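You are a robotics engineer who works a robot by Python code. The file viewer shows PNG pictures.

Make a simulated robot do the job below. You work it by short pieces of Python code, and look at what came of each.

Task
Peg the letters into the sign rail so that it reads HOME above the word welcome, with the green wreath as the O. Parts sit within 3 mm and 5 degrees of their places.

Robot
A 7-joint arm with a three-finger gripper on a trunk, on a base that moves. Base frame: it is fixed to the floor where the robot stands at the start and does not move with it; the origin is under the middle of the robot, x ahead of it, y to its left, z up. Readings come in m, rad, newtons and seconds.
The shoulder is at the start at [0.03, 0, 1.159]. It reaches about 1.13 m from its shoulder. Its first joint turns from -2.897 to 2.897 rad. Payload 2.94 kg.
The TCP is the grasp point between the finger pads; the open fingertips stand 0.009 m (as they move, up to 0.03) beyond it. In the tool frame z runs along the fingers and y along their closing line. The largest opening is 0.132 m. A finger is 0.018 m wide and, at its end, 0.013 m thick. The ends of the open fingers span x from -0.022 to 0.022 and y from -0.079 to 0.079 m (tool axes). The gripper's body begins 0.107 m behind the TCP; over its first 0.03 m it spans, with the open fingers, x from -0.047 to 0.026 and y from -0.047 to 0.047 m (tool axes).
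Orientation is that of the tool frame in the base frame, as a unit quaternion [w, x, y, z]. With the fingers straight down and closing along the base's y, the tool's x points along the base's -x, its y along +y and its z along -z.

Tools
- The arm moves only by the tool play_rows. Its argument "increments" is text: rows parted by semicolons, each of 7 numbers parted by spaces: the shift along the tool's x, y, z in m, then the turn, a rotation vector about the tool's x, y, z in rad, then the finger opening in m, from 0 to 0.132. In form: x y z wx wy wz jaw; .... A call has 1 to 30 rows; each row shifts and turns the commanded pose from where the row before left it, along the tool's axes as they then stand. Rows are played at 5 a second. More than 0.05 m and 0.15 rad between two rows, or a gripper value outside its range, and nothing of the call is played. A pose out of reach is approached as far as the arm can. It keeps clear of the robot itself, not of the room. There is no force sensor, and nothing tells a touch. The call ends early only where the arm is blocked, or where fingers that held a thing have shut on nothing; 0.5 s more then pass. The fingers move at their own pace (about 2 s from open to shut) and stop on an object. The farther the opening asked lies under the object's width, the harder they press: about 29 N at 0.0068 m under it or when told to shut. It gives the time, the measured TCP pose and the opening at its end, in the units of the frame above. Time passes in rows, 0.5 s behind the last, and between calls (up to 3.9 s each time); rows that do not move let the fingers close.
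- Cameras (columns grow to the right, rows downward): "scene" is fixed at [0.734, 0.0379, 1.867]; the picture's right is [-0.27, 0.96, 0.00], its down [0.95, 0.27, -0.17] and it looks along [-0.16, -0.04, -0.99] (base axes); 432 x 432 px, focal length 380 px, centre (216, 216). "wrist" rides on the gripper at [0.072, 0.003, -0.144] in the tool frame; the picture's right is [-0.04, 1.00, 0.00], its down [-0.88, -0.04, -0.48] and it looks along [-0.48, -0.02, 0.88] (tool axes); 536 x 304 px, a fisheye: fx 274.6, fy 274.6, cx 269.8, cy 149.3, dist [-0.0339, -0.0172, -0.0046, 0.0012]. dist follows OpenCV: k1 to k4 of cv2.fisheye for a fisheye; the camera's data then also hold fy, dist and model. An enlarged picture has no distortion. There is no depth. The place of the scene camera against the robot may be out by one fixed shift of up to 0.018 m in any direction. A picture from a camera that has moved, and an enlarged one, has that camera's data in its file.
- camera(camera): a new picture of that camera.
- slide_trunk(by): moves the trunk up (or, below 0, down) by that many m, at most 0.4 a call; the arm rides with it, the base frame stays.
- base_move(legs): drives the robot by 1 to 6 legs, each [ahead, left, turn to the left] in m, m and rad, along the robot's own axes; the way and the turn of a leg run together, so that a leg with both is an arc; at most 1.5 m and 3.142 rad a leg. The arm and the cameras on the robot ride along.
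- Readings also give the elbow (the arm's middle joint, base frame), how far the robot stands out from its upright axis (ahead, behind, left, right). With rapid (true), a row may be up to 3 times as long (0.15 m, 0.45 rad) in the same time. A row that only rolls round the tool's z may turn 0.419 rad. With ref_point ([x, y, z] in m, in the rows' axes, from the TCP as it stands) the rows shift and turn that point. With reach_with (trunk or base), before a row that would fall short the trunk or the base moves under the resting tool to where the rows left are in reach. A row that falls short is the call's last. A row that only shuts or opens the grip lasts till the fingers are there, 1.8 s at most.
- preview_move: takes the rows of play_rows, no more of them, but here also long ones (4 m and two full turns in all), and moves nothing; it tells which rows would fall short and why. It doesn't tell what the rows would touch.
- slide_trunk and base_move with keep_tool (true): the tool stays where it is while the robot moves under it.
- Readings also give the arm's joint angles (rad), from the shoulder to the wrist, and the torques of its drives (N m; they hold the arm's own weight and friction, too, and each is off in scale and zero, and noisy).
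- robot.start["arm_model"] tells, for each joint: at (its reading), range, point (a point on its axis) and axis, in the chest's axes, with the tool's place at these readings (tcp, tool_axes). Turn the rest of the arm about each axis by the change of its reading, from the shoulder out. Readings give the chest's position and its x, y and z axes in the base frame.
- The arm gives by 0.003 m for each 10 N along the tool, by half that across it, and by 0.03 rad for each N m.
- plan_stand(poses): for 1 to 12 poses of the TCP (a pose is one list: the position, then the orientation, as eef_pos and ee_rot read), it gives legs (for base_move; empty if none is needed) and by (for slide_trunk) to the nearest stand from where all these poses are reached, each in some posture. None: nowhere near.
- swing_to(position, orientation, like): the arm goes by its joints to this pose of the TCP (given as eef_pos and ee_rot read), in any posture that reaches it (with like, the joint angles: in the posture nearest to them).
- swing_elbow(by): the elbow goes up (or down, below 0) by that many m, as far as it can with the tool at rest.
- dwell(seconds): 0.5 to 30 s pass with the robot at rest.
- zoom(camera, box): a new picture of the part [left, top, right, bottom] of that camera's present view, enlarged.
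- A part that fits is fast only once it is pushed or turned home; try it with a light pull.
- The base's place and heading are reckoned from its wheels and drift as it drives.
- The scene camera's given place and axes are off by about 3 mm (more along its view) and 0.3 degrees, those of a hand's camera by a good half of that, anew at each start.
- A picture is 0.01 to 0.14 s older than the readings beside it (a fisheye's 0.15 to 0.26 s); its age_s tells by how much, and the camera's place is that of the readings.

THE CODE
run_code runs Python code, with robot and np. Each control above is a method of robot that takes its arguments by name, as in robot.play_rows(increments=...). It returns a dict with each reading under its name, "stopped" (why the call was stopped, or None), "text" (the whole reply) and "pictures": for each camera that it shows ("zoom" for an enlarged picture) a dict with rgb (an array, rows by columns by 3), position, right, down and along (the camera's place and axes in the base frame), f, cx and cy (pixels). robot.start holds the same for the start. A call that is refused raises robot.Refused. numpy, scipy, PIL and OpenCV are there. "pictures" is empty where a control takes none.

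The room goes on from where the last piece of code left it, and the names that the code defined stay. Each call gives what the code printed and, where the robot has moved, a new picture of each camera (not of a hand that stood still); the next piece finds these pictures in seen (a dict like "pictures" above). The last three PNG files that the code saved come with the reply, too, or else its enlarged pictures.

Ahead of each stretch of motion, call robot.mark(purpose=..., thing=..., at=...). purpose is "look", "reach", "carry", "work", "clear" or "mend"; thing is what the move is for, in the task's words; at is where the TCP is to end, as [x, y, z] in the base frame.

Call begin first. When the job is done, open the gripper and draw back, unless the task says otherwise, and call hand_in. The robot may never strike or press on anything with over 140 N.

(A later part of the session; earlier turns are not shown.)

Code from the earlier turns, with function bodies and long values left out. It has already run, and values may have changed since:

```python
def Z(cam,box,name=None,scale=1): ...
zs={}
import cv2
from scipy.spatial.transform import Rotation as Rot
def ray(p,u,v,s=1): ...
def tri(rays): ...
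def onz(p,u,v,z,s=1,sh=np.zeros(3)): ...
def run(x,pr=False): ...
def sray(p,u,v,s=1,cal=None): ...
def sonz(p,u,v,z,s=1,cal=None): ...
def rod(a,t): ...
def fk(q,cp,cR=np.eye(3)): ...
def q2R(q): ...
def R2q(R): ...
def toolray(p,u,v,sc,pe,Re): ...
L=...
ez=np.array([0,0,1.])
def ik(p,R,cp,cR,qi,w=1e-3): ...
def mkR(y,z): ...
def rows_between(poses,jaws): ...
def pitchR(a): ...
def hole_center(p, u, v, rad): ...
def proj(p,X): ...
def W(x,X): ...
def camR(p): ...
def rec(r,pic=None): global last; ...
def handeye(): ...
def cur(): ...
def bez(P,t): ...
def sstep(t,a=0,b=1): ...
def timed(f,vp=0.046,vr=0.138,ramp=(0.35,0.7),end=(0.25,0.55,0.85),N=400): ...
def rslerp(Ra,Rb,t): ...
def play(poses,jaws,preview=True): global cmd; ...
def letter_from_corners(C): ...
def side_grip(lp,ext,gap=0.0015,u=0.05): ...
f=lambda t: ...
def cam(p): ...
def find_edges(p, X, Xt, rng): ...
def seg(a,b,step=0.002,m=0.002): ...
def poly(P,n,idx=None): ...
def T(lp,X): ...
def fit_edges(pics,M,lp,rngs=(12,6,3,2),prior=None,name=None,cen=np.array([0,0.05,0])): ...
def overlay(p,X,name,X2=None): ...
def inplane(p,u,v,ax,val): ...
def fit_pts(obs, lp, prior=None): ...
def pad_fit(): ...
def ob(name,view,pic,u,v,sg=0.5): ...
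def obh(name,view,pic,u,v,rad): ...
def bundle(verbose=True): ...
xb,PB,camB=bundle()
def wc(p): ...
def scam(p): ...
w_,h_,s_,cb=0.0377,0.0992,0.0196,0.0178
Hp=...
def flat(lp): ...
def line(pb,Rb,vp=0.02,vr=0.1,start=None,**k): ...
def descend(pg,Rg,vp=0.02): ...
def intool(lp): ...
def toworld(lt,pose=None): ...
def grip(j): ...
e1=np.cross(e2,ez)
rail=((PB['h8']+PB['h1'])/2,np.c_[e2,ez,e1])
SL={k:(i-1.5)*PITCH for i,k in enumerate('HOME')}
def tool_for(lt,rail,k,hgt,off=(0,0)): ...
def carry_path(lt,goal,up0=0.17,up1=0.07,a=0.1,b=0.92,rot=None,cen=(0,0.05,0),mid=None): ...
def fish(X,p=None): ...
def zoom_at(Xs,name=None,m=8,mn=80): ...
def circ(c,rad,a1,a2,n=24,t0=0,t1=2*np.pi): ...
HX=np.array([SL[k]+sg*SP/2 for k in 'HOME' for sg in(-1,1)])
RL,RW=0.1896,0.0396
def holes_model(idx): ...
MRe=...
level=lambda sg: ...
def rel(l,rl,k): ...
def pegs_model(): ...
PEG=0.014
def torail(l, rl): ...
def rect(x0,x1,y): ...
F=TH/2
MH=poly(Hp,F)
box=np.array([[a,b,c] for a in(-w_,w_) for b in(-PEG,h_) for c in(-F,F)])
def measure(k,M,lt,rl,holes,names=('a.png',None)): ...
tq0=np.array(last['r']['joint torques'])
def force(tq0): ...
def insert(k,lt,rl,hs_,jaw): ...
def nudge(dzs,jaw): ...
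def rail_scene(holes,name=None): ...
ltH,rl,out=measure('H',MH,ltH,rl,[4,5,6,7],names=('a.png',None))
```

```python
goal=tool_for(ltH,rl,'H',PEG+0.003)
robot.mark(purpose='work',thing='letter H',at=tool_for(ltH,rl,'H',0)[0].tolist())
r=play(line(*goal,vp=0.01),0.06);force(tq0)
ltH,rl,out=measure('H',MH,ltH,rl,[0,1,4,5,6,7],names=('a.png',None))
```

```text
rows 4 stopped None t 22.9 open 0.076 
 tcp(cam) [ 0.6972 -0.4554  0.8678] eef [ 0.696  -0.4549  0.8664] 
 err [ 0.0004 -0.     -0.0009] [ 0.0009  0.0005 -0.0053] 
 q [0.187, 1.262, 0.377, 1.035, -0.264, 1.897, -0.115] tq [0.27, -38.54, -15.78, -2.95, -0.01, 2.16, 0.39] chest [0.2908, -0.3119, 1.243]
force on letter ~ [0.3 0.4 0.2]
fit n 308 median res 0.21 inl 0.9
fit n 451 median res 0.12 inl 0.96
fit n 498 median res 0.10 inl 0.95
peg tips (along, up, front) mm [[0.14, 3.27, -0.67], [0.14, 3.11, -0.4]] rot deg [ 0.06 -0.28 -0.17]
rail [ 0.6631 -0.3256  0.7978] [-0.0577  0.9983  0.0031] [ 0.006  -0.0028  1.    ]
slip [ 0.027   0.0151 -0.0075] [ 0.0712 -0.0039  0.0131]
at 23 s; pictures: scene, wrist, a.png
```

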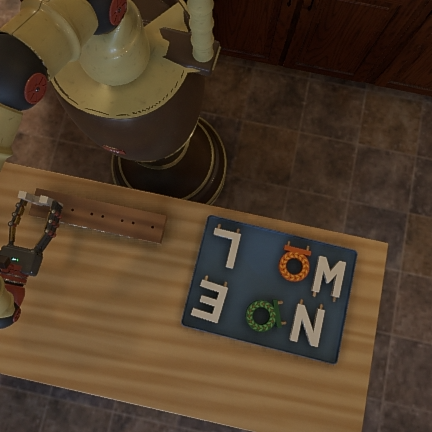

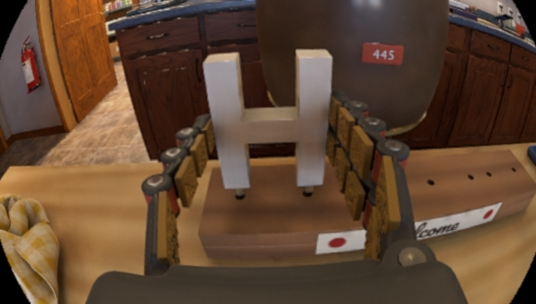

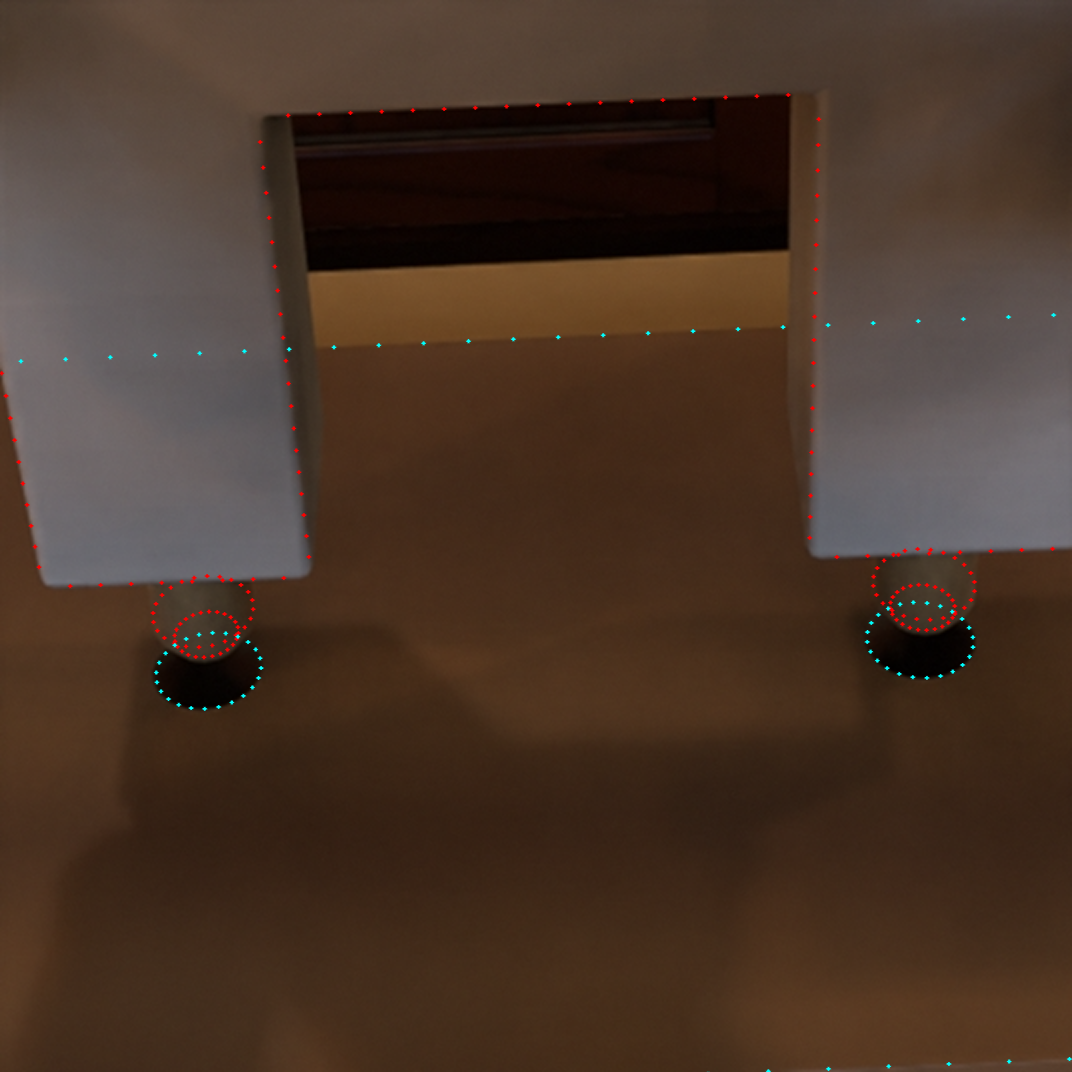

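```python
r=insert('H',ltH,rl,[0.015,0.012,0.008,0.004,0.0005,-0.002,-0.0045,-0.0065,-0.0065,-0.0065],0.06)
force(tq0)
ltH,rl,out=measure('H',MH,ltH,rl,[4,5,6,7],names=('a.png',None))
rail_scene([3,4,5,6,7])
zs['s7']=Z('scene',[0,165,72,237],'c.png',2)
```

```text
rows 10 stopped None t 25.0 open 0.076 
 tcp(cam) [ 0.696  -0.4544  0.8516] eef [ 0.6961 -0.4548  0.8507] 
 err [-0.0015  0.0011  0.0075] [-0.0047  0.0116  0.0036] 
 q [0.183, 1.319, 0.363, 0.99, -0.271, 1.909, -0.122] tq [0.04, -28.69, -12.37, -4.09, 1.03, -3.8, 0.33] chest [0.2894, -0.3129, 1.2427]
force on letter ~ [ -0.3   1.6 -20.8]
fit n 326 median res 0.26 inl 0.87
fit n 314 median res 0.86 inl 0.44
fit n 289 median res 0.67 inl 0.52
peg tips (along, up, front) mm [[0.47, -12.59, -2.2], [0.47, -12.84, -1.57]] rot deg [-4.35 -0.64 -0.27]
rail [ 0.6621 -0.3252  0.7979] [-0.0719  0.9974  0.0046] [0.091  0.002  0.9958]
slip [ 0.0295 -0.0057 -0.1281] [-0.141  -0.0174  0.0083]
scene: hole shifts mm [(4, np.float64(0.04), np.float64(0.06)), (5, np.float64(0.04), np.float64(0.04)), (6, np.float64(0.01), np.float64(0.01)), (7, np.float64(0.03), np.float64(-0.0)), (8, np.float64(-0.05), np.float64(-0.05))]
at 25 s; pictures: scene, wrist, a.png, c.png
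```

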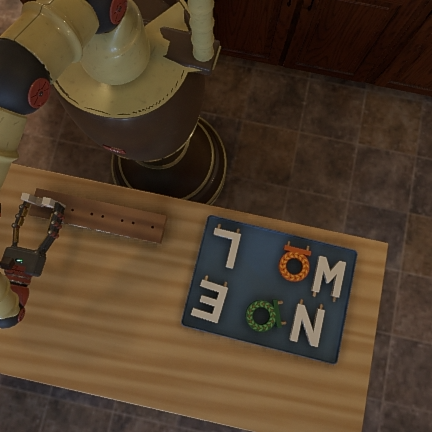

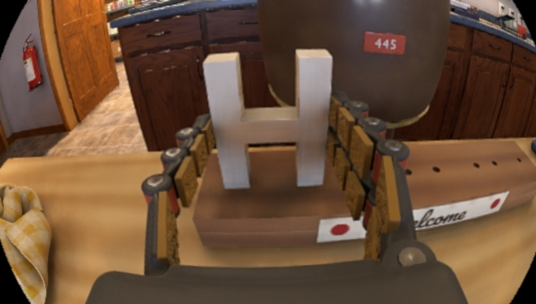

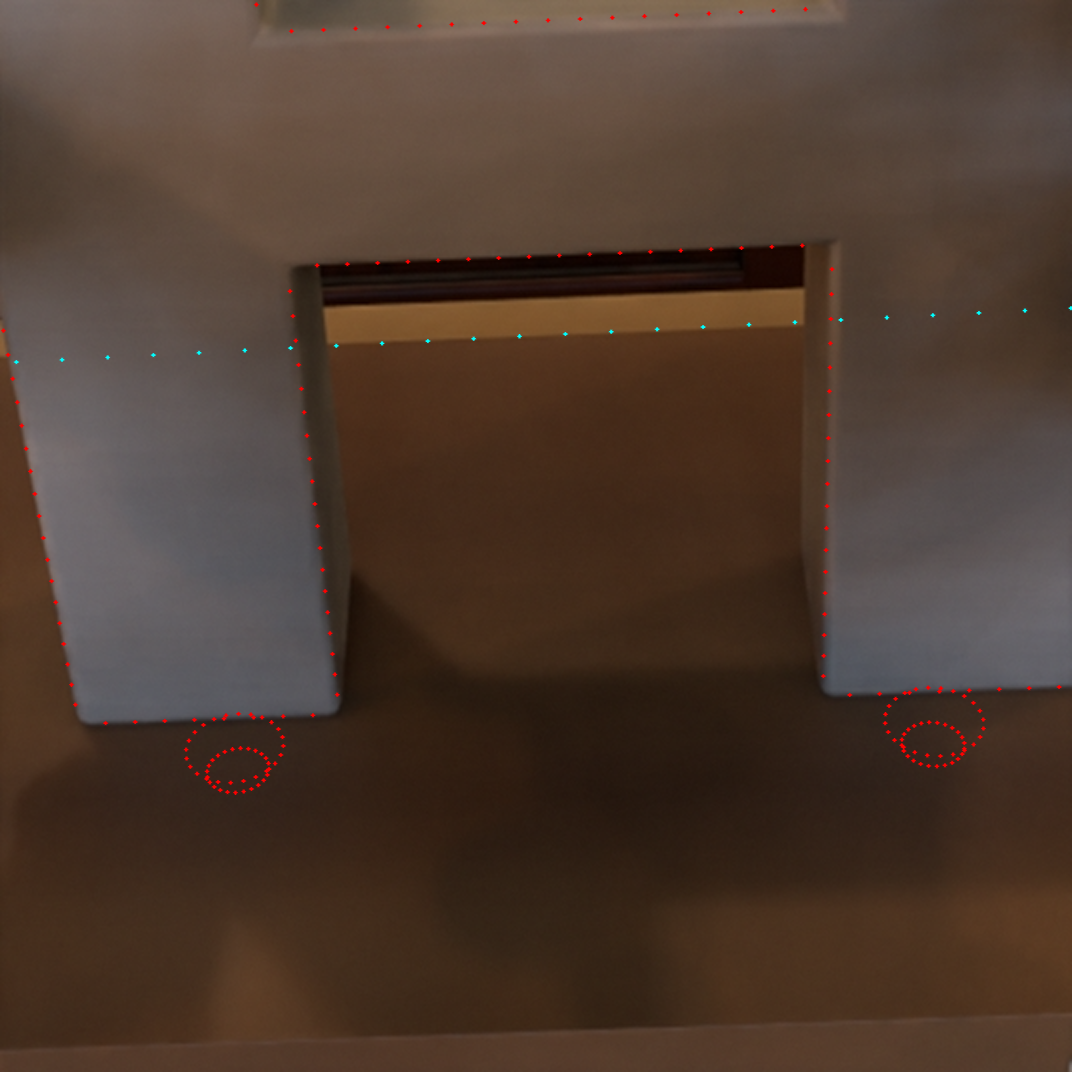

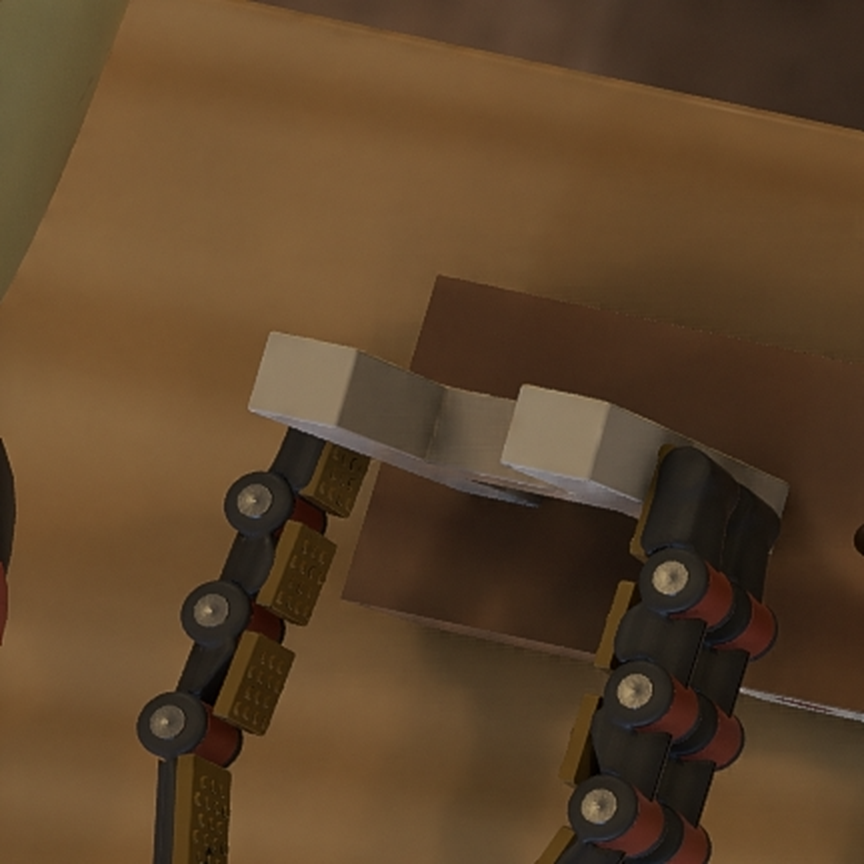

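```python
import io,contextlib
def edge_score(pics,M,lp):
    n_=0
    for p in pics:
        e,n,ok=find_edges(p,T(lp,M[:,:3]),T(lp,M[:,3:]),2);n_+=((abs(((proj(p,T(lp,M[:,:3]))-e)*n).sum(1))<0.5)&ok).sum()
    return n_
def fit_rail(pics,MR,rl):
    best=None;R_=rail[1]
    for dz in (0,-0.0025,0.0025):
        with contextlib.redirect_stdout(io.StringIO()):
            l=fit_edges(pics[2:]+pics[:1],MR,(rl[0]+ez*dz,R_),rngs=(9,5,3),prior=level(0.002),cen=np.zeros(3));l=fit_edges(pics,MR,l,rngs=(3,2),cen=np.zeros(3))
        sc=edge_score(pics,MR,l)
        if best is None or sc>best[0]:best=(sc,l)
    print('rail inliers',best[0]);return best[1]
def measure(k,M,lt,rl,holes,names=('a.png',None)):
    global mpics
    l=toworld(lt)
    pA=zoom_at(T(l,box),names[1])
    i=2*'HOME'.index(k)
    pC=zoom_at(T(rl,[[HX[i],0,0],[HX[i+1],0,0],[HX[i],0.02,0],[HX[i+1],0.02,0]]),m=14)
    pics=[pA,pC]
    for x0,x1 in((-RL,-RL/3),(-RL/3,RL/3),(RL/3,RL)):
        try: pics.append(zoom_at(T(rl,[[x,0,z] for x in(x0,x1) for z in(-RW,RW)])))
        except Exception as ex: print('zoom',ex)
    mpics=pics
    l=fit_edges([pA,pC],M,l,rngs=(5,3,2))
    MR=np.vstack([holes_model(holes),MRe]) if holes else MRe
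    rl=fit_rail(pics,MR,rl)
    out=rel(l,rl,k);print('rail',rl[0],rl[1][:,0],rl[1][:,1]);lt2=intool(l);print('slip',(T(lt2,[0,0,0])-T(lt,[0,0,0]))*1000,np.degrees(Rot.from_matrix(lt[1].T@lt2[1]).as_rotvec()))
    overlay(pC,np.vstack([T(l,pegs_model()[:,:3]),T(l,M[:,:3])]),names[0],T(rl,MR[:,:3]))
    return lt2,rl,out
ltH,rl,out=measure('H',MH,ltH,rl,[4,5,6,7])
r=nudge([-0.0015,-0.0015,0],0.06);force(tq0)
ltH,rl,out=measure('H',MH,ltH,rl,[4,5,6,7])
```

```text
fit n 319 median res 0.22 inl 0.88
rail inliers 367
peg tips (along, up, front) mm [[0.03, -13.3, 0.34], [0.03, -13.33, 0.19]] rot deg [ 0.48  0.15 -0.03]
rail [ 0.6606 -0.3248  0.798 ] [-0.0585  0.9983 -0.0004] [0.0071 0.0008 1.    ]
slip [-0.0133 -0.0022  0.0337] [ 0.018   0.0109 -0.0043]
rows 3 stopped None t 25.8 open 0.076 
 tcp(cam) [ 0.6976 -0.4554  0.8492] eef [ 0.6966 -0.4561  0.8491] 
 err [ 0.0016 -0.001   0.0005] [ 0.001   0.0121 -0.0016] 
 q [0.185, 1.337, 0.356, 0.974, -0.271, 1.927, -0.124] tq [-0.16, -28.62, -13.34, -6.05, 0.83, -5.84, 0.37] chest [0.2874, -0.3112, 1.2417]
force on letter ~ [  4.1   0.3 -27.2]
fit n 301 median res 0.42 inl 0.72
rail inliers 352
peg tips (along, up, front) mm [[-0.06, -13.85, -0.35], [-0.06, -13.96, -0.62]] rot deg [ 1.39  0.27 -0.11]
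rail [ 0.6619 -0.3257  0.7969] [-0.0578  0.9983  0.0008] [ 0.0068 -0.0004  1.    ]
slip [ 0.2326 -0.098   0.1349] [ 0.1965  0.1674 -0.1166]
at 26 s; pictures: scene, wrist, a.png
```

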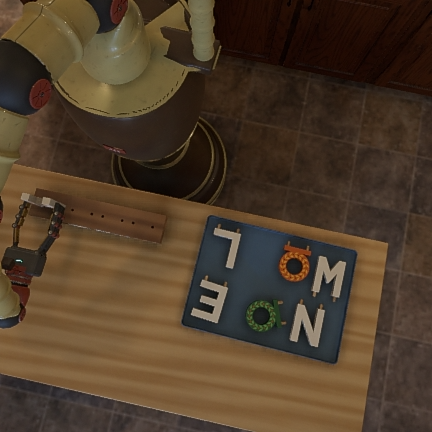

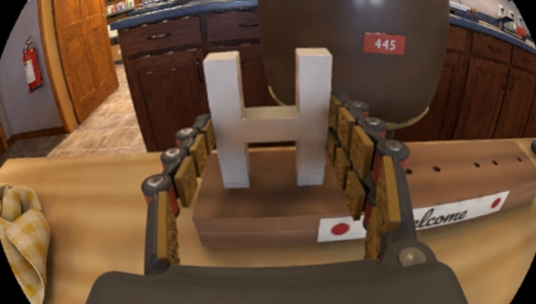

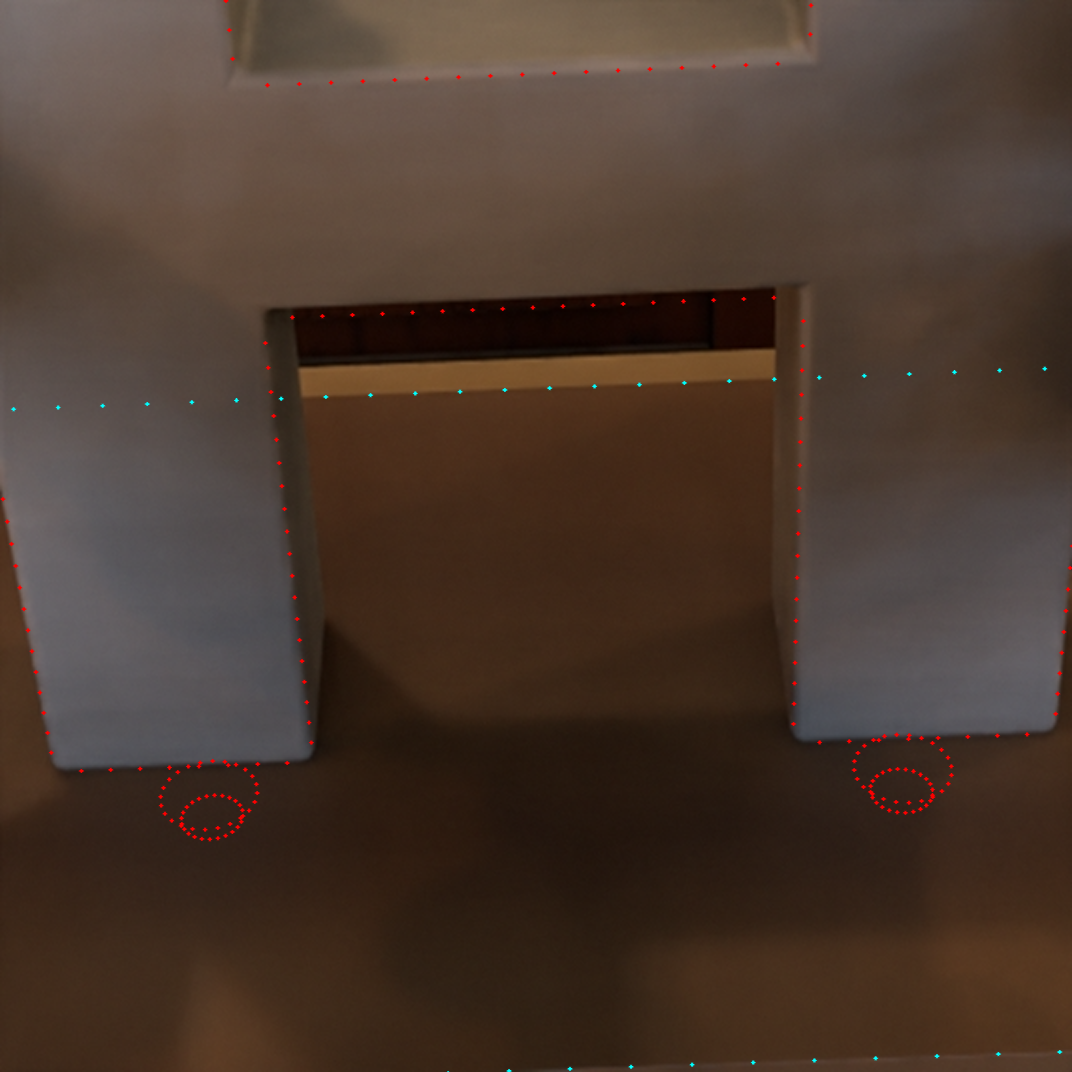

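```python
def fit_letter(pics,M,l,shifts=(0,0.001,0.002,-0.001)):
    best=None
    for du in shifts:
        with contextlib.redirect_stdout(io.StringIO()):
            l2=fit_edges(pics,M,(l[0]+l[1][:,1]*du,l[1]),rngs=(5,3,2))
        sc=edge_score(pics,M,l2)
        if best is None or sc>best[0]:best=(sc,l2)
    print('letter inliers',best[0]);return best[1]
l=fit_letter(mpics[:2],MH,(T(rl,[SL['H'],0.0006,0]),rl[1]));rel(l,rl,'H');lt2=intool(l);print(lt2[0],lt2[1].T,T(lt2,[0,0.05,0]));ltH=lt2
overlay(mpics[0],T(l,MH[:,:3]),'a.png')
```

```text
letter inliers 236
peg tips (along, up, front) mm [[0.01, -13.31, 0.27], [0.01, -13.34, 0.07]] rot deg [ 0.7   0.2  -0.03]
[-0.0488 -0.0002  0.0326] [[ 0.0009  1.      0.0024]
 [ 0.9932 -0.0006 -0.1165]
 [-0.1165  0.0025 -0.9932]] [ 0.0009 -0.0002  0.0268]
at 26 s; pictures: a.png
```

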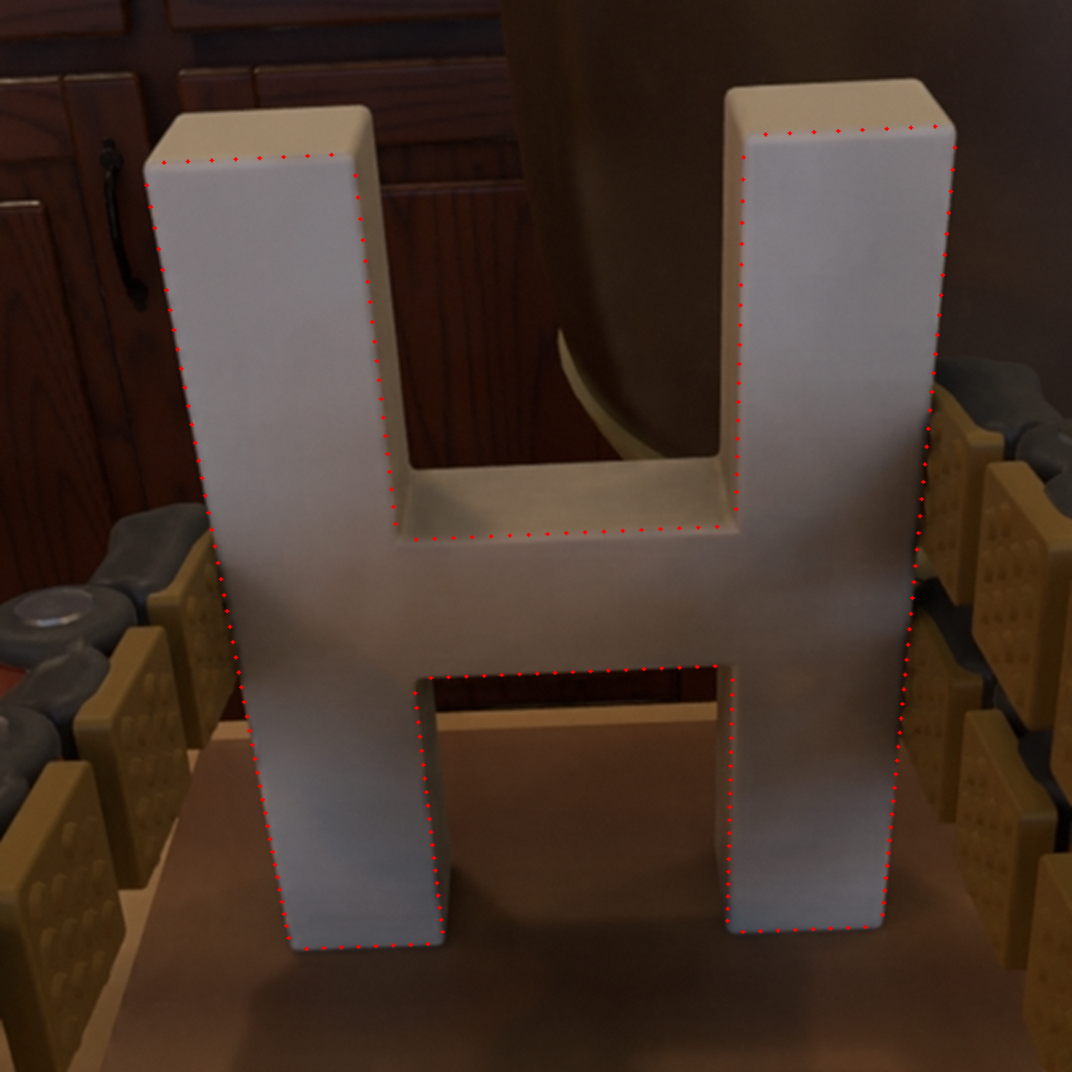

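```python
def measure(k,M,lt,rl,holes,names=('a.png',None)):
    global mpics
    l=toworld(lt)
    pA=zoom_at(T(l,box),names[1])
    i=2*'HOME'.index(k)
    pC=zoom_at(T(rl,[[HX[i],0,0],[HX[i+1],0,0],[HX[i],0.02,0],[HX[i+1],0.02,0]]),m=14)
    pics=[pA,pC]
    for x0,x1 in((-RL,-RL/3),(-RL/3,RL/3),(RL/3,RL)):
        try: pics.append(zoom_at(T(rl,[[x,0,z] for x in(x0,x1) for z in(-RW,RW)])))
        except Exception as ex: print('zoom',ex)
    mpics=pics
    l=fit_letter([pA,pC],M,l)
    MR=np.vstack([holes_model(holes),MRe]) if holes else MRe
    rl=fit_rail(pics,MR,rl)
    out=rel(l,rl,k);print('rail',rl[0],rl[1][:,0],rl[1][:,1]);lt2=intool(l);print('slip',(T(lt2,[0,0,0])-T(lt,[0,0,0]))*1000,np.degrees(Rot.from_matrix(lt[1].T@lt2[1]).as_rotvec()))
    overlay(pC,np.vstack([T(l,pegs_model()[:,:3]),T(l,M[:,:3])]),names[0],T(rl,MR[:,:3]))
    return lt2,rl,out
r=nudge([0.004,0.004,0.0022],0.06);force(tq0)
ltH,rl,out=measure('H',MH,ltH,rl,[4,5,6,7]);rail_scene([3,4,5,6,7])
```

```text
rows 3 stopped None t 26.9 open 0.076 
 tcp(cam) [ 0.6956 -0.4551  0.8499] eef [ 0.697  -0.4551  0.8501] 
 err [-0.002   0.0003 -0.0094] [ 0.     -0.0202  0.0022] 
 q [0.183, 1.306, 0.37, 1.002, -0.267, 1.895, -0.119] tq [-0.7, -39.54, -15.92, -2.99, 0.46, 2.37, 0.34] chest [0.2909, -0.3125, 1.2424]
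force on letter ~ [1.2 2.3 0.9]
letter inliers 262
rail inliers 360
peg tips (along, up, front) mm [[0.24, -12.81, 0.6], [0.24, -12.82, 0.55]] rot deg [-0.78  0.05 -0.01]
rail [ 0.6606 -0.3258  0.7968] [-0.0625  0.998  -0.0009] [0.005  0.0012 1.    ]
slip [ 0.436  -0.0257 -0.1809] [-0.4119 -0.0089 -0.0043]
scene: hole shifts mm [(4, np.float64(0.01), np.float64(0.49)), (5, np.float64(0.04), np.float64(0.41)), (6, np.float64(0.06), np.float64(0.24)), (7, np.float64(0.07), np.float64(0.18)), (8, np.float64(0.03), np.float64(0.03))]
at 27 s; pictures: scene, wrist, a.png
```

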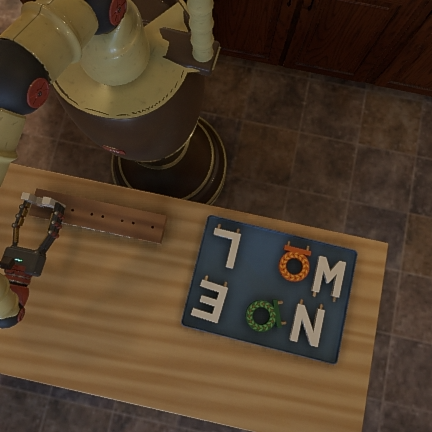

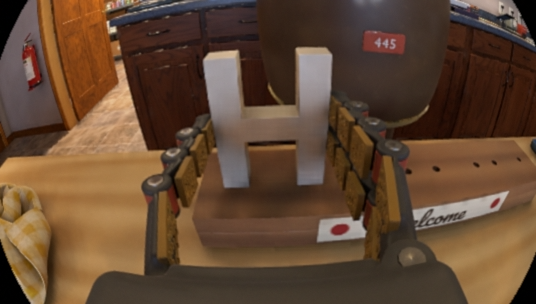

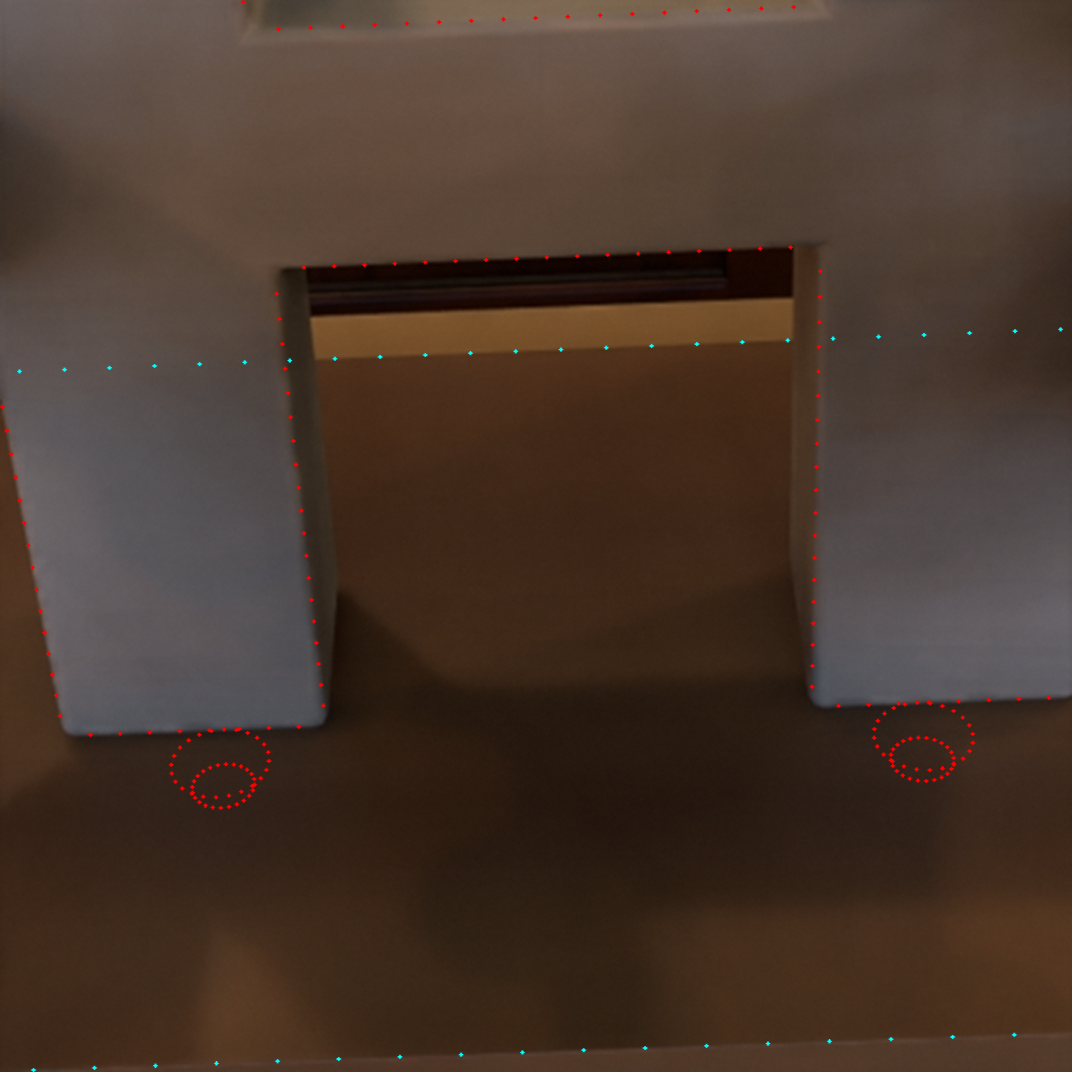

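```python
def bcam(view,k):
    p=dict(zs[k]);p['position'],R_=camB(view,p);p['right'],p['down'],p['along']=R_.T;return p
ZT=0.7812
LC={k:np.array([onz(scam(zs[k]),*uv,ZT,2) for uv in v]) for k,v in L.items()}
LP={k:letter_from_corners(LC[k]) for k in LC}
def loc(k,p,uvs): return np.array([(onz(p,*uv,ZT,2)-LP[k][0])@LP[k][1] for uv in uvs])[:,:2]*1000
print('M scene',loc('M',scam(zs['M']),[(237,572),(313,591),(367,323),(420,484),(529,366),(476,636),(555,654),(636,233),(560,214),(448,344),(401,173),(323,154)]).round(1).tolist())
print('M wrist',loc('M',bcam(3,'w3_M'),[(46,852),(151,852),(321,531),(340,710),(573,536),(370,850),(472,849),(858,296),(720,296),(446,532),(447,297),(309,298)]).round(1).tolist())
print('E',loc('E',scam(zs['E']),[(648,286),(337,187),(314,265),(542,339),(514,431),(332,377),(310,450),(490,507),(462,602),(229,530),(205,608),(521,709)]).round(1).tolist())
Bl=np.array([(PB['B%d'%i]-LP['O'][0])@LP['O'][1] for i in range(14)]);cB=Bl.mean(0);print('berries centre',cB,np.linalg.norm(Bl-cB,axis=1),np.degrees(np.arctan2(*(Bl-cB)[:,1::-1].T)))
pO=bcam(3,'w3_O')
print('outer',np.linalg.norm(loc('O',pO,[(77,610),(430,385),(400,810),(700,715),(200,440)])-cB[:2]*1000,axis=1),'inner',np.linalg.norm(loc('O',pO,[(226,615),(430,489),(613,595),(410,728)])-cB[:2]*1000,axis=1))
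print('bar',loc('O',pO,[(903,679),(762,303),(650,335),(808,704)]).round(1).tolist(),loc('O',scam(zs['O']),L['O']).round(1).tolist())
for k in LP:print(k,LP[k][0],LP[k][1][:,1])
```

```text
M scene [[-37.6, 0.1], [-19.8, 0.1], [-19.8, 63.0], [-0.7, 29.9], [18.6, 62.5], [18.6, -0.7], [36.9, -0.2], [36.9, 98.7], [18.8, 98.7], [-0.6, 62.9], [-19.0, 99.0], [-37.6, 98.9]]
M wrist [[-38.2, 0.2], [-19.6, -0.1], [-19.7, 63.3], [-0.9, 30.1], [19.1, 61.9], [19.0, -0.2], [37.0, -0.2], [37.1, 98.6], [18.1, 98.8], [-0.6, 62.9], [-19.4, 99.1], [-38.3, 99.1]]
E [[-37.6, 0.1], [37.6, -0.1], [37.3, 18.4], [-17.8, 18.8], [-17.8, 40.4], [25.6, 41.2], [25.5, 58.3], [-17.6, 58.2], [-17.8, 80.3], [37.7, 80.8], [37.6, 98.9], [-37.6, 98.8]]
berries centre [-0.0002  0.0511  0.0088] [0.0327 0.0326 0.0325 0.0326 0.0326 0.0325 0.0325 0.0326 0.0325 0.0325 0.0326 0.0326 0.0325 0.0325] [ -20.6613  -46.579   -72.0739  -97.8798 -123.5324 -149.2814 -174.9343  159.3693  133.4865  107.937    82.2748   56.527    30.8311    5.0674]
outer [41.624  42.103  41.047  42.4851 42.9793] inner [23.5176 23.9876 23.4442 22.9383]
bar [[-36.2, -0.5], [38.0, -0.7], [37.8, 12.0], [-36.6, 11.6]] [[-37.5, -0.0], [37.5, 0.0], [37.8, 12.1], [-37.6, 11.9]]
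H [0.6831 0.1447 0.7725] [-0.998  -0.0632  0.    ]
M [0.7031 0.3478 0.7725] [-0.9996 -0.0267  0.    ]
E [0.7584 0.0452 0.7725] [ 0.9996 -0.0292  0.    ]
O [0.7875 0.237  0.7725] [ 0.4004 -0.9164  0.    ]
at 27 s; pictures: none, as the robot has not moved
```

```python
Mp=[(-w_,0),(-0.0193,0),(-0.0193,0.0628),(0,0.030),(0.0193,0.0628),(0.0193,0),(w_,0),(w_,h_),(0.0188,h_),(0,0.0629),(-0.0188,h_),(-w_,h_)];MM=poly(Mp,F)
Ep=[(-w_,0),(w_,0),(w_,0.0186),(-0.0179,0.0186),(-0.0179,0.0407),(0.0256,0.0407),(0.0256,0.0585),(-0.0179,0.0585),(-0.0179,0.0806),(w_,0.0806),(w_,h_),(-w_,h_)];ME=poly(Ep,F)
OC,ORo,ORi=0.0511,0.042,0.0232
MO=np.vstack([circ([0,OC,F],ORo,[1,0,0],[0,1,0],90,np.radians(-62),np.radians(242)),circ([0,OC,F],ORi,[1,0,0],[0,1,0],60),poly([(-0.02,0.012),(-w_,0.012),(-w_,0),(w_,0),(w_,0.012),(0.02,0.012)],F,range(5))])
LP['M']=(T(LP['M'],[-0.00045,0,0]),LP['M'][1])
def ext_of(op): return 0.03-(0.06-np.sqrt(0.06**2-(op/2-0.0204)**2))
def hand_pts(op):
    e=ext_of(op);P=[]
    for sg,xs in((-1,(-0.009,0,0.009)),(1,(-0.022,-0.013,-0.004,0.004,0.013,0.022))):
        for x in xs:
            for z in np.arange(0,0.095,0.006):
                for y in(0,0.013 if z<0.02 else 0.022):P.append((x,sg*(op/2+y),e-z))
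    for x in(-0.047,0,0.03):
        for y in(-0.05,0,0.05):
            for z in(-0.107,-0.16):P.append((x,y,z))
    for x in(0.06,0.095):
        for y in(-0.025,0.025):
            for z in(-0.13,-0.18):P.append((x,y,z))
    for a in np.arange(0,6.28,0.8):P.append((0.06*np.cos(a),0.06*np.sin(a),-0.268))
    return np.array(P)
def sd2(k,P):
    if k=='O':
        r_=np.hypot(P[:,0],P[:,1]-OC);return np.minimum(np.maximum(r_-ORo,ORi-r_),np.maximum(abs(P[:,0])-w_,abs(P[:,1]-0.006)-0.006))
    c=(np.array({'H':Hp,'M':Mp,'E':Ep}[k])*1000).astype(np.float32)
    return np.array([-cv2.pointPolygonTest(c,(float(x*1000),float(y*1000)),True)/1000 for x,y in P[:,:2]])
def clearance(X,placed,rl):
    Q=(X-rl[0])@rl[1];d=[9]
    for k in placed:
        P=Q-[SL[k],0,0];a=sd2(k,P);b=abs(P[:,2])-F;d.append(np.where((a>0)&(b>0),np.hypot(a,b),np.maximum(a,b)).min())
    return min(d)
def check(poses,jaws,placed,rl,lt=None,sub=3):
    q=np.array(last['r']['joint angles']);cp=np.array(last['r']['chest position']);cR=np.array(last['r']['chest axes']).T
    if np.isscalar(jaws):jaws=[jaws]*(len(poses)-1)
    for a,b,j in zip(poses[:-1],poses[1:],jaws):
        P=hand_pts(j)
        if lt is not None:P=np.vstack([P,lt])
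        c=[];lo=[]
        for t in np.arange(1,sub+1)/sub:
            X=T((a[0]+(b[0]-a[0])*t,rslerp(a[1],b[1],t)),P);c.append(clearance(X,placed,rl));lo.append(X[:,2].min())
        q,ep,er=ik(*b,cp,cR,q);print(b[0],'clear %.4f low %.3f'%(min(c),min(lo)),q.round(2),round(ep,4))
pg,Rg=side_grip(LP['M'],0.0277,gap=0.0018);pre=pg+ez*0.045
def leave_path(pre,Rg,out,a=0.05,b=0.92,rot=None):
    p0,Ra=cur();P=[p0]+[p0+o for o in out]+[pre+ez*0.12,pre]
    return lambda t:(bez(P,t),rot(t) if rot else rslerp(Ra,Rg,sstep(t,a,b)))
outH=[e1*0.04+ez*0.03,e1*0.06+ez*0.10,e1*0.05+ez*0.17]
poses,tt=timed(leave_path(pre,Rg,outH));check(poses,0.086,'H',rl)
```

```text
[ 0.7073 -0.4543  0.8607] clear 0.0048 low 0.819 [ 0.18  1.32  0.35  0.98 -0.27  1.93 -0.12] 0.0
[ 0.7228 -0.4507  0.8839] clear 0.0089 low 0.837 [ 0.17  1.24  0.35  1.02 -0.25  1.89 -0.12] 0.0
[ 0.7309 -0.4403  0.9048] clear 0.0208 low 0.863 [ 0.16  1.1   0.38  1.11 -0.22  1.77 -0.11] 0.0
[ 0.7342 -0.4235  0.9206] clear 0.0307 low 0.880 [ 0.14  0.97  0.41  1.21 -0.18  1.64 -0.1 ] 0.0
[ 0.7348 -0.3998  0.9335] clear 0.0396 low 0.893 [ 0.11  0.83  0.44  1.31 -0.14  1.51 -0.08] 0.0
[ 0.7333 -0.3687  0.944 ] clear 0.0471 low 0.904 [ 0.06  0.71  0.48  1.42 -0.1   1.36 -0.06] 0.0
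[ 0.7301 -0.3292  0.9523] clear 0.0529 low 0.913 [ 0.    0.58  0.51  1.52 -0.05  1.22 -0.02] 0.0
[ 0.7256 -0.2844  0.9579] clear 0.0724 low 0.920 [-0.08  0.48  0.54  1.61  0.01  1.08  0.02] 0.0
[ 0.7207 -0.2394  0.9609] clear 0.1075 low 0.925 [-0.16  0.4   0.56  1.68  0.05  0.96  0.08] 0.0
[ 0.7154 -0.1943  0.9621] clear 0.1477 low 0.928 [-0.26  0.34  0.58  1.73  0.09  0.86  0.14] 0.0
[ 0.7101 -0.1493  0.9617] clear 0.1897 low 0.930 [-0.35  0.3   0.59  1.76  0.11  0.77  0.22] 0.0
[ 0.7046 -0.1042  0.9601] clear 0.2306 low 0.930 [-0.46  0.29  0.6   1.77  0.12  0.69  0.31] 0.0
[ 0.6991 -0.0592  0.9573] clear 0.2727 low 0.928 [-0.56  0.29  0.6   1.76  0.12  0.63  0.41] 0.0
[ 0.6936 -0.0143  0.9535] clear 0.3155 low 0.926 [-0.65  0.3   0.59  1.74  0.09  0.58  0.53] 0.0
[0.6881 0.0305 0.9486] clear 0.3586 low 0.922 [-0.74  0.33  0.59  1.71  0.04  0.55  0.67] 0.0
[0.6825 0.0751 0.9427] clear 0.4021 low 0.917 [-0.83  0.37  0.58  1.66 -0.01  0.53  0.8 ] 0.0
[0.677  0.1196 0.9356] clear 0.4457 low 0.909 [-0.9   0.43  0.57  1.59 -0.07  0.53  0.93] 0.0
[0.6716 0.1639 0.9272] clear 0.4894 low 0.900 [-0.97  0.49  0.55  1.51 -0.13  0.54  1.04] 0.0
[0.6661 0.2078 0.9171] clear 0.5330 low 0.889 [-1.03  0.57  0.53  1.42 -0.17  0.57  1.13] 0.0
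[0.6608 0.2512 0.9048] clear 0.5765 low 0.877 [-1.08  0.65  0.5   1.33 -0.2   0.6   1.2 ] 0.0
[0.6556 0.2934 0.8891] clear 0.6194 low 0.861 [-1.12  0.76  0.46  1.22 -0.21  0.65  1.25] 0.0
[0.6516 0.3268 0.8703] clear 0.6588 low 0.842 [-1.15  0.86  0.43  1.12 -0.2   0.69  1.26] 0.0
[0.6496 0.3433 0.8519] clear 0.6866 low 0.824 [-1.16  0.93  0.41  1.05 -0.2   0.7   1.27] 0.0
[0.6492 0.3459 0.841 ] clear 0.6985 low 0.813 [-1.16  0.95  0.4   1.04 -0.2   0.7   1.27] 0.0
at 27 s; pictures: none, as the robot has not moved
```

```python
robot.mark(purpose='work',thing='letter H',at=(cur()[0]-ez*0.001).tolist())
r=nudge([-0.0012],0.06)
robot.mark(purpose='clear',thing='letter H',at=cur()[0].tolist())
r=grip(0.085)
poses,tt=timed(leave_path(pre,Rg,outH))
robot.mark(purpose='reach',thing='letter M',at=pg.tolist())
r=play(poses,0.085)
pM=zoom_at(T(LP['M'],box),m=14)
lpM=fit_letter([pM],MM,LP['M'],shifts=(0,0.002,-0.002,0.004,-0.004));print(lpM[0],lpM[1].T);overlay(pM,T(lpM,MM[:,:3]),'a.png')
zs['s8']=Z('scene',[0,165,72,237],'c.png',2);rail_scene([2,3,4,5,6,7])
```

```text
rows 1 stopped None t 27.3 open 0.076 
 tcp(cam) [ 0.6967 -0.4542  0.85  ] eef [ 0.6964 -0.4556  0.8511] 
 err [0.0011 0.0009 0.0013] [ 0.0035 -0.0025 -0.0019] 
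 q [0.185, 1.304, 0.37, 1.004, -0.267, 1.894, -0.122] tq [0.47, -39.15, -16.0, -2.99, -0.08, 2.09, 0.4] chest [0.2909, -0.3123, 1.2425]
open 0.0848 t 28.3 None [ 0.6967 -0.4541  0.8502] [0.68, -38.08, -15.91, -3.47, -0.1, 2.07, 0.37]
rows 24 stopped None t 34.3 open 0.0848 
 tcp(cam) [0.6471 0.3459 0.8395] eef [0.6468 0.3458 0.8406] 
 err [-0.0021  0.     -0.0015] [ 0.0033  0.0016 -0.0005] 
 q [-1.155, 0.902, 0.463, 1.033, -0.195, 0.686, 1.267] tq [0.28, -40.55, -21.55, -8.36, 0.07, -0.48, 0.45] chest [0.2878, -0.3055, 1.2419]
letter inliers 175
[0.7042 0.3479 0.7713] [[-0.0208  0.9998  0.0014]
 [-0.9998 -0.0208 -0.0019]
 [-0.0018 -0.0014  1.    ]]
scene: hole shifts mm [(3, np.float64(0.01), np.float64(0.69)), (4, np.float64(0.02), np.float64(0.55)), (5, np.float64(0.05), np.float64(0.44)), (6, np.float64(0.07), np.float64(0.29)), (7, np.float64(0.1), np.float64(0.22)), (8, np.float64(0.06), np.float64(0.04))]
at 34 s; pictures: scene, wrist, a.png, c.png
```

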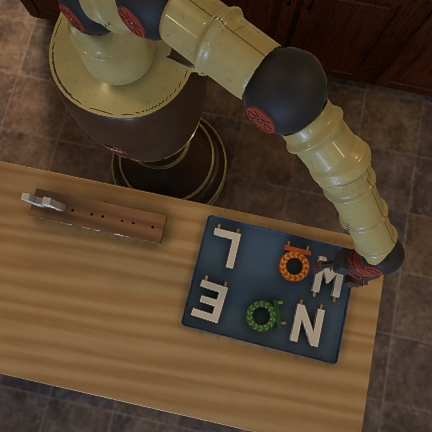

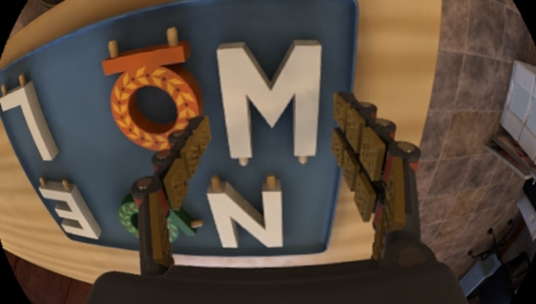

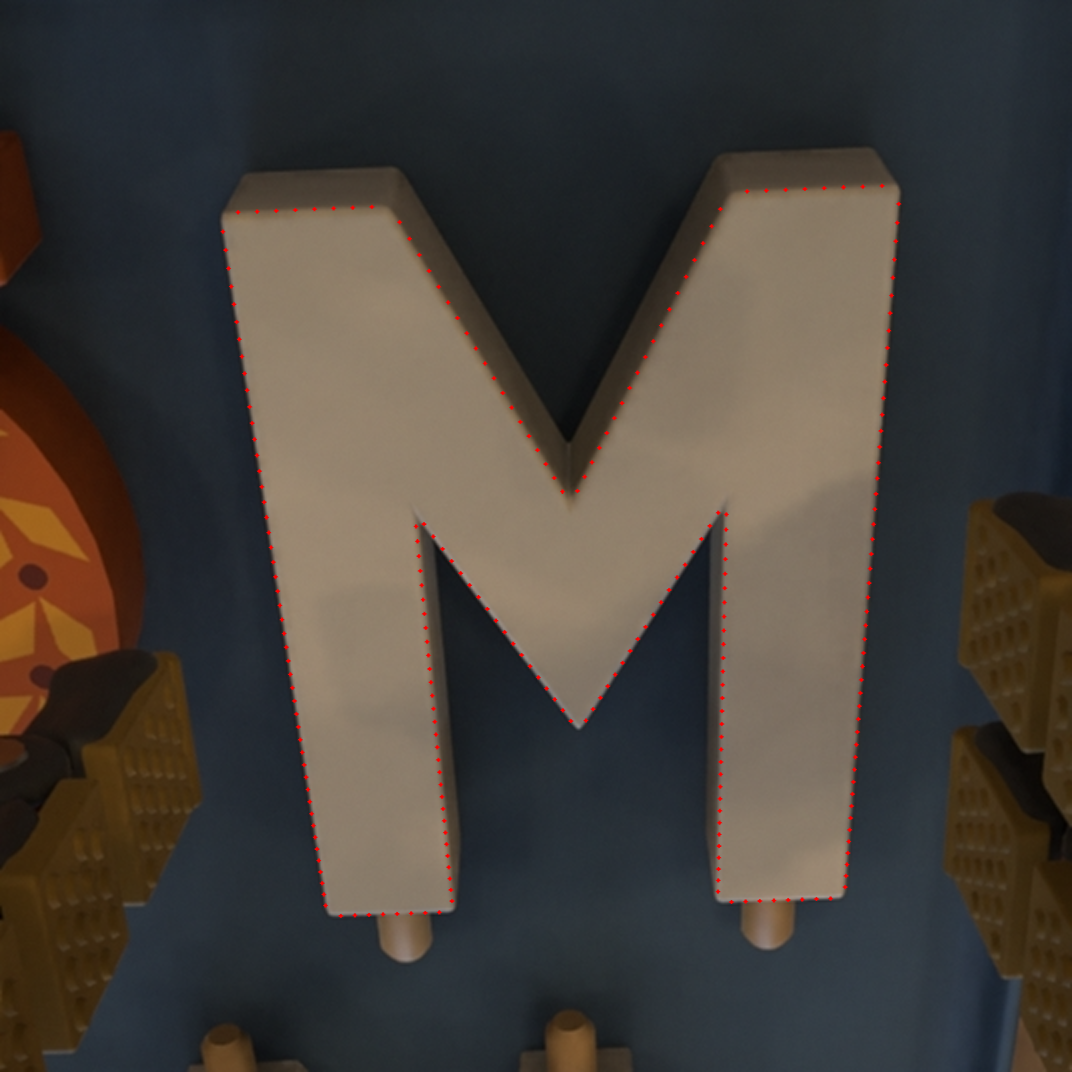

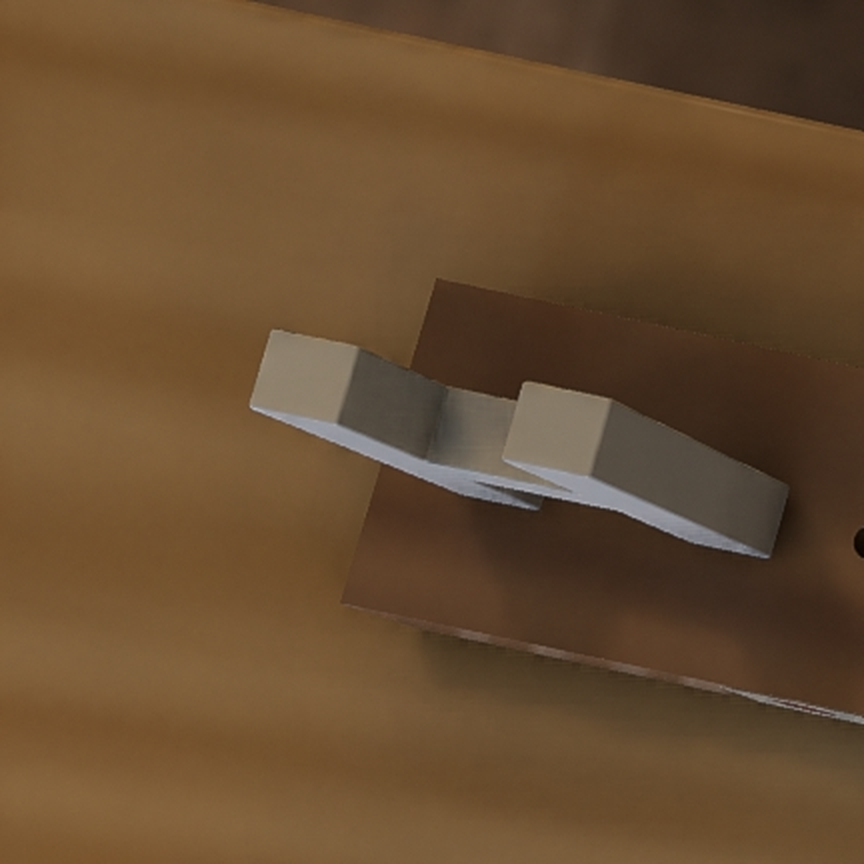

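```python
pg,Rg=side_grip(flat(lpM),0.0277,gap=0.0012);pg=pg+Rg[:,1]*0.0006
r=play(descend(pg,Rg),0.085)
pM=zoom_at(T(lpM,box),m=24)
l=fit_letter([pM],MM,lpM,shifts=(0,0.002,-0.002));lt=intool(l);c_=T(lt,[0,0.05,0]);print('centre in tool',c_,lt[1].T)
if abs(c_[1])<0.003 and 0.022<c_[2]<0.029:
    r=grip(0.06)
    pM=zoom_at(T(l,box),m=24);l=fit_letter([pM],MM,toworld(lt));ltM=intool(l);print(ltM[0],ltM[1].T)
overlay(pM,T(l,MM[:,:3]),'a.png')
```

```text
rows 5 stopped None t 35.7 open 0.0848 
 tcp(cam) [0.6535 0.3473 0.7941] eef [0.6519 0.3456 0.7946] 
 err [ 0.0031 -0.     -0.    ] [-0.0005 -0.0042  0.004 ] 
 q [-1.152, 0.991, 0.461, 0.976, -0.211, 0.656, 1.281] tq [0.47, -41.76, -21.66, -8.11, 0.11, -0.55, 0.48] chest [0.2879, -0.3054, 1.2419]
letter inliers 73
centre in tool [ 0.006  -0.0008  0.0218] [[-0.0074  0.9998  0.0211]
 [ 0.9882  0.0105 -0.153 ]
 [-0.1532  0.0197 -0.988 ]]
at 36 s; pictures: scene, wrist, a.png
```

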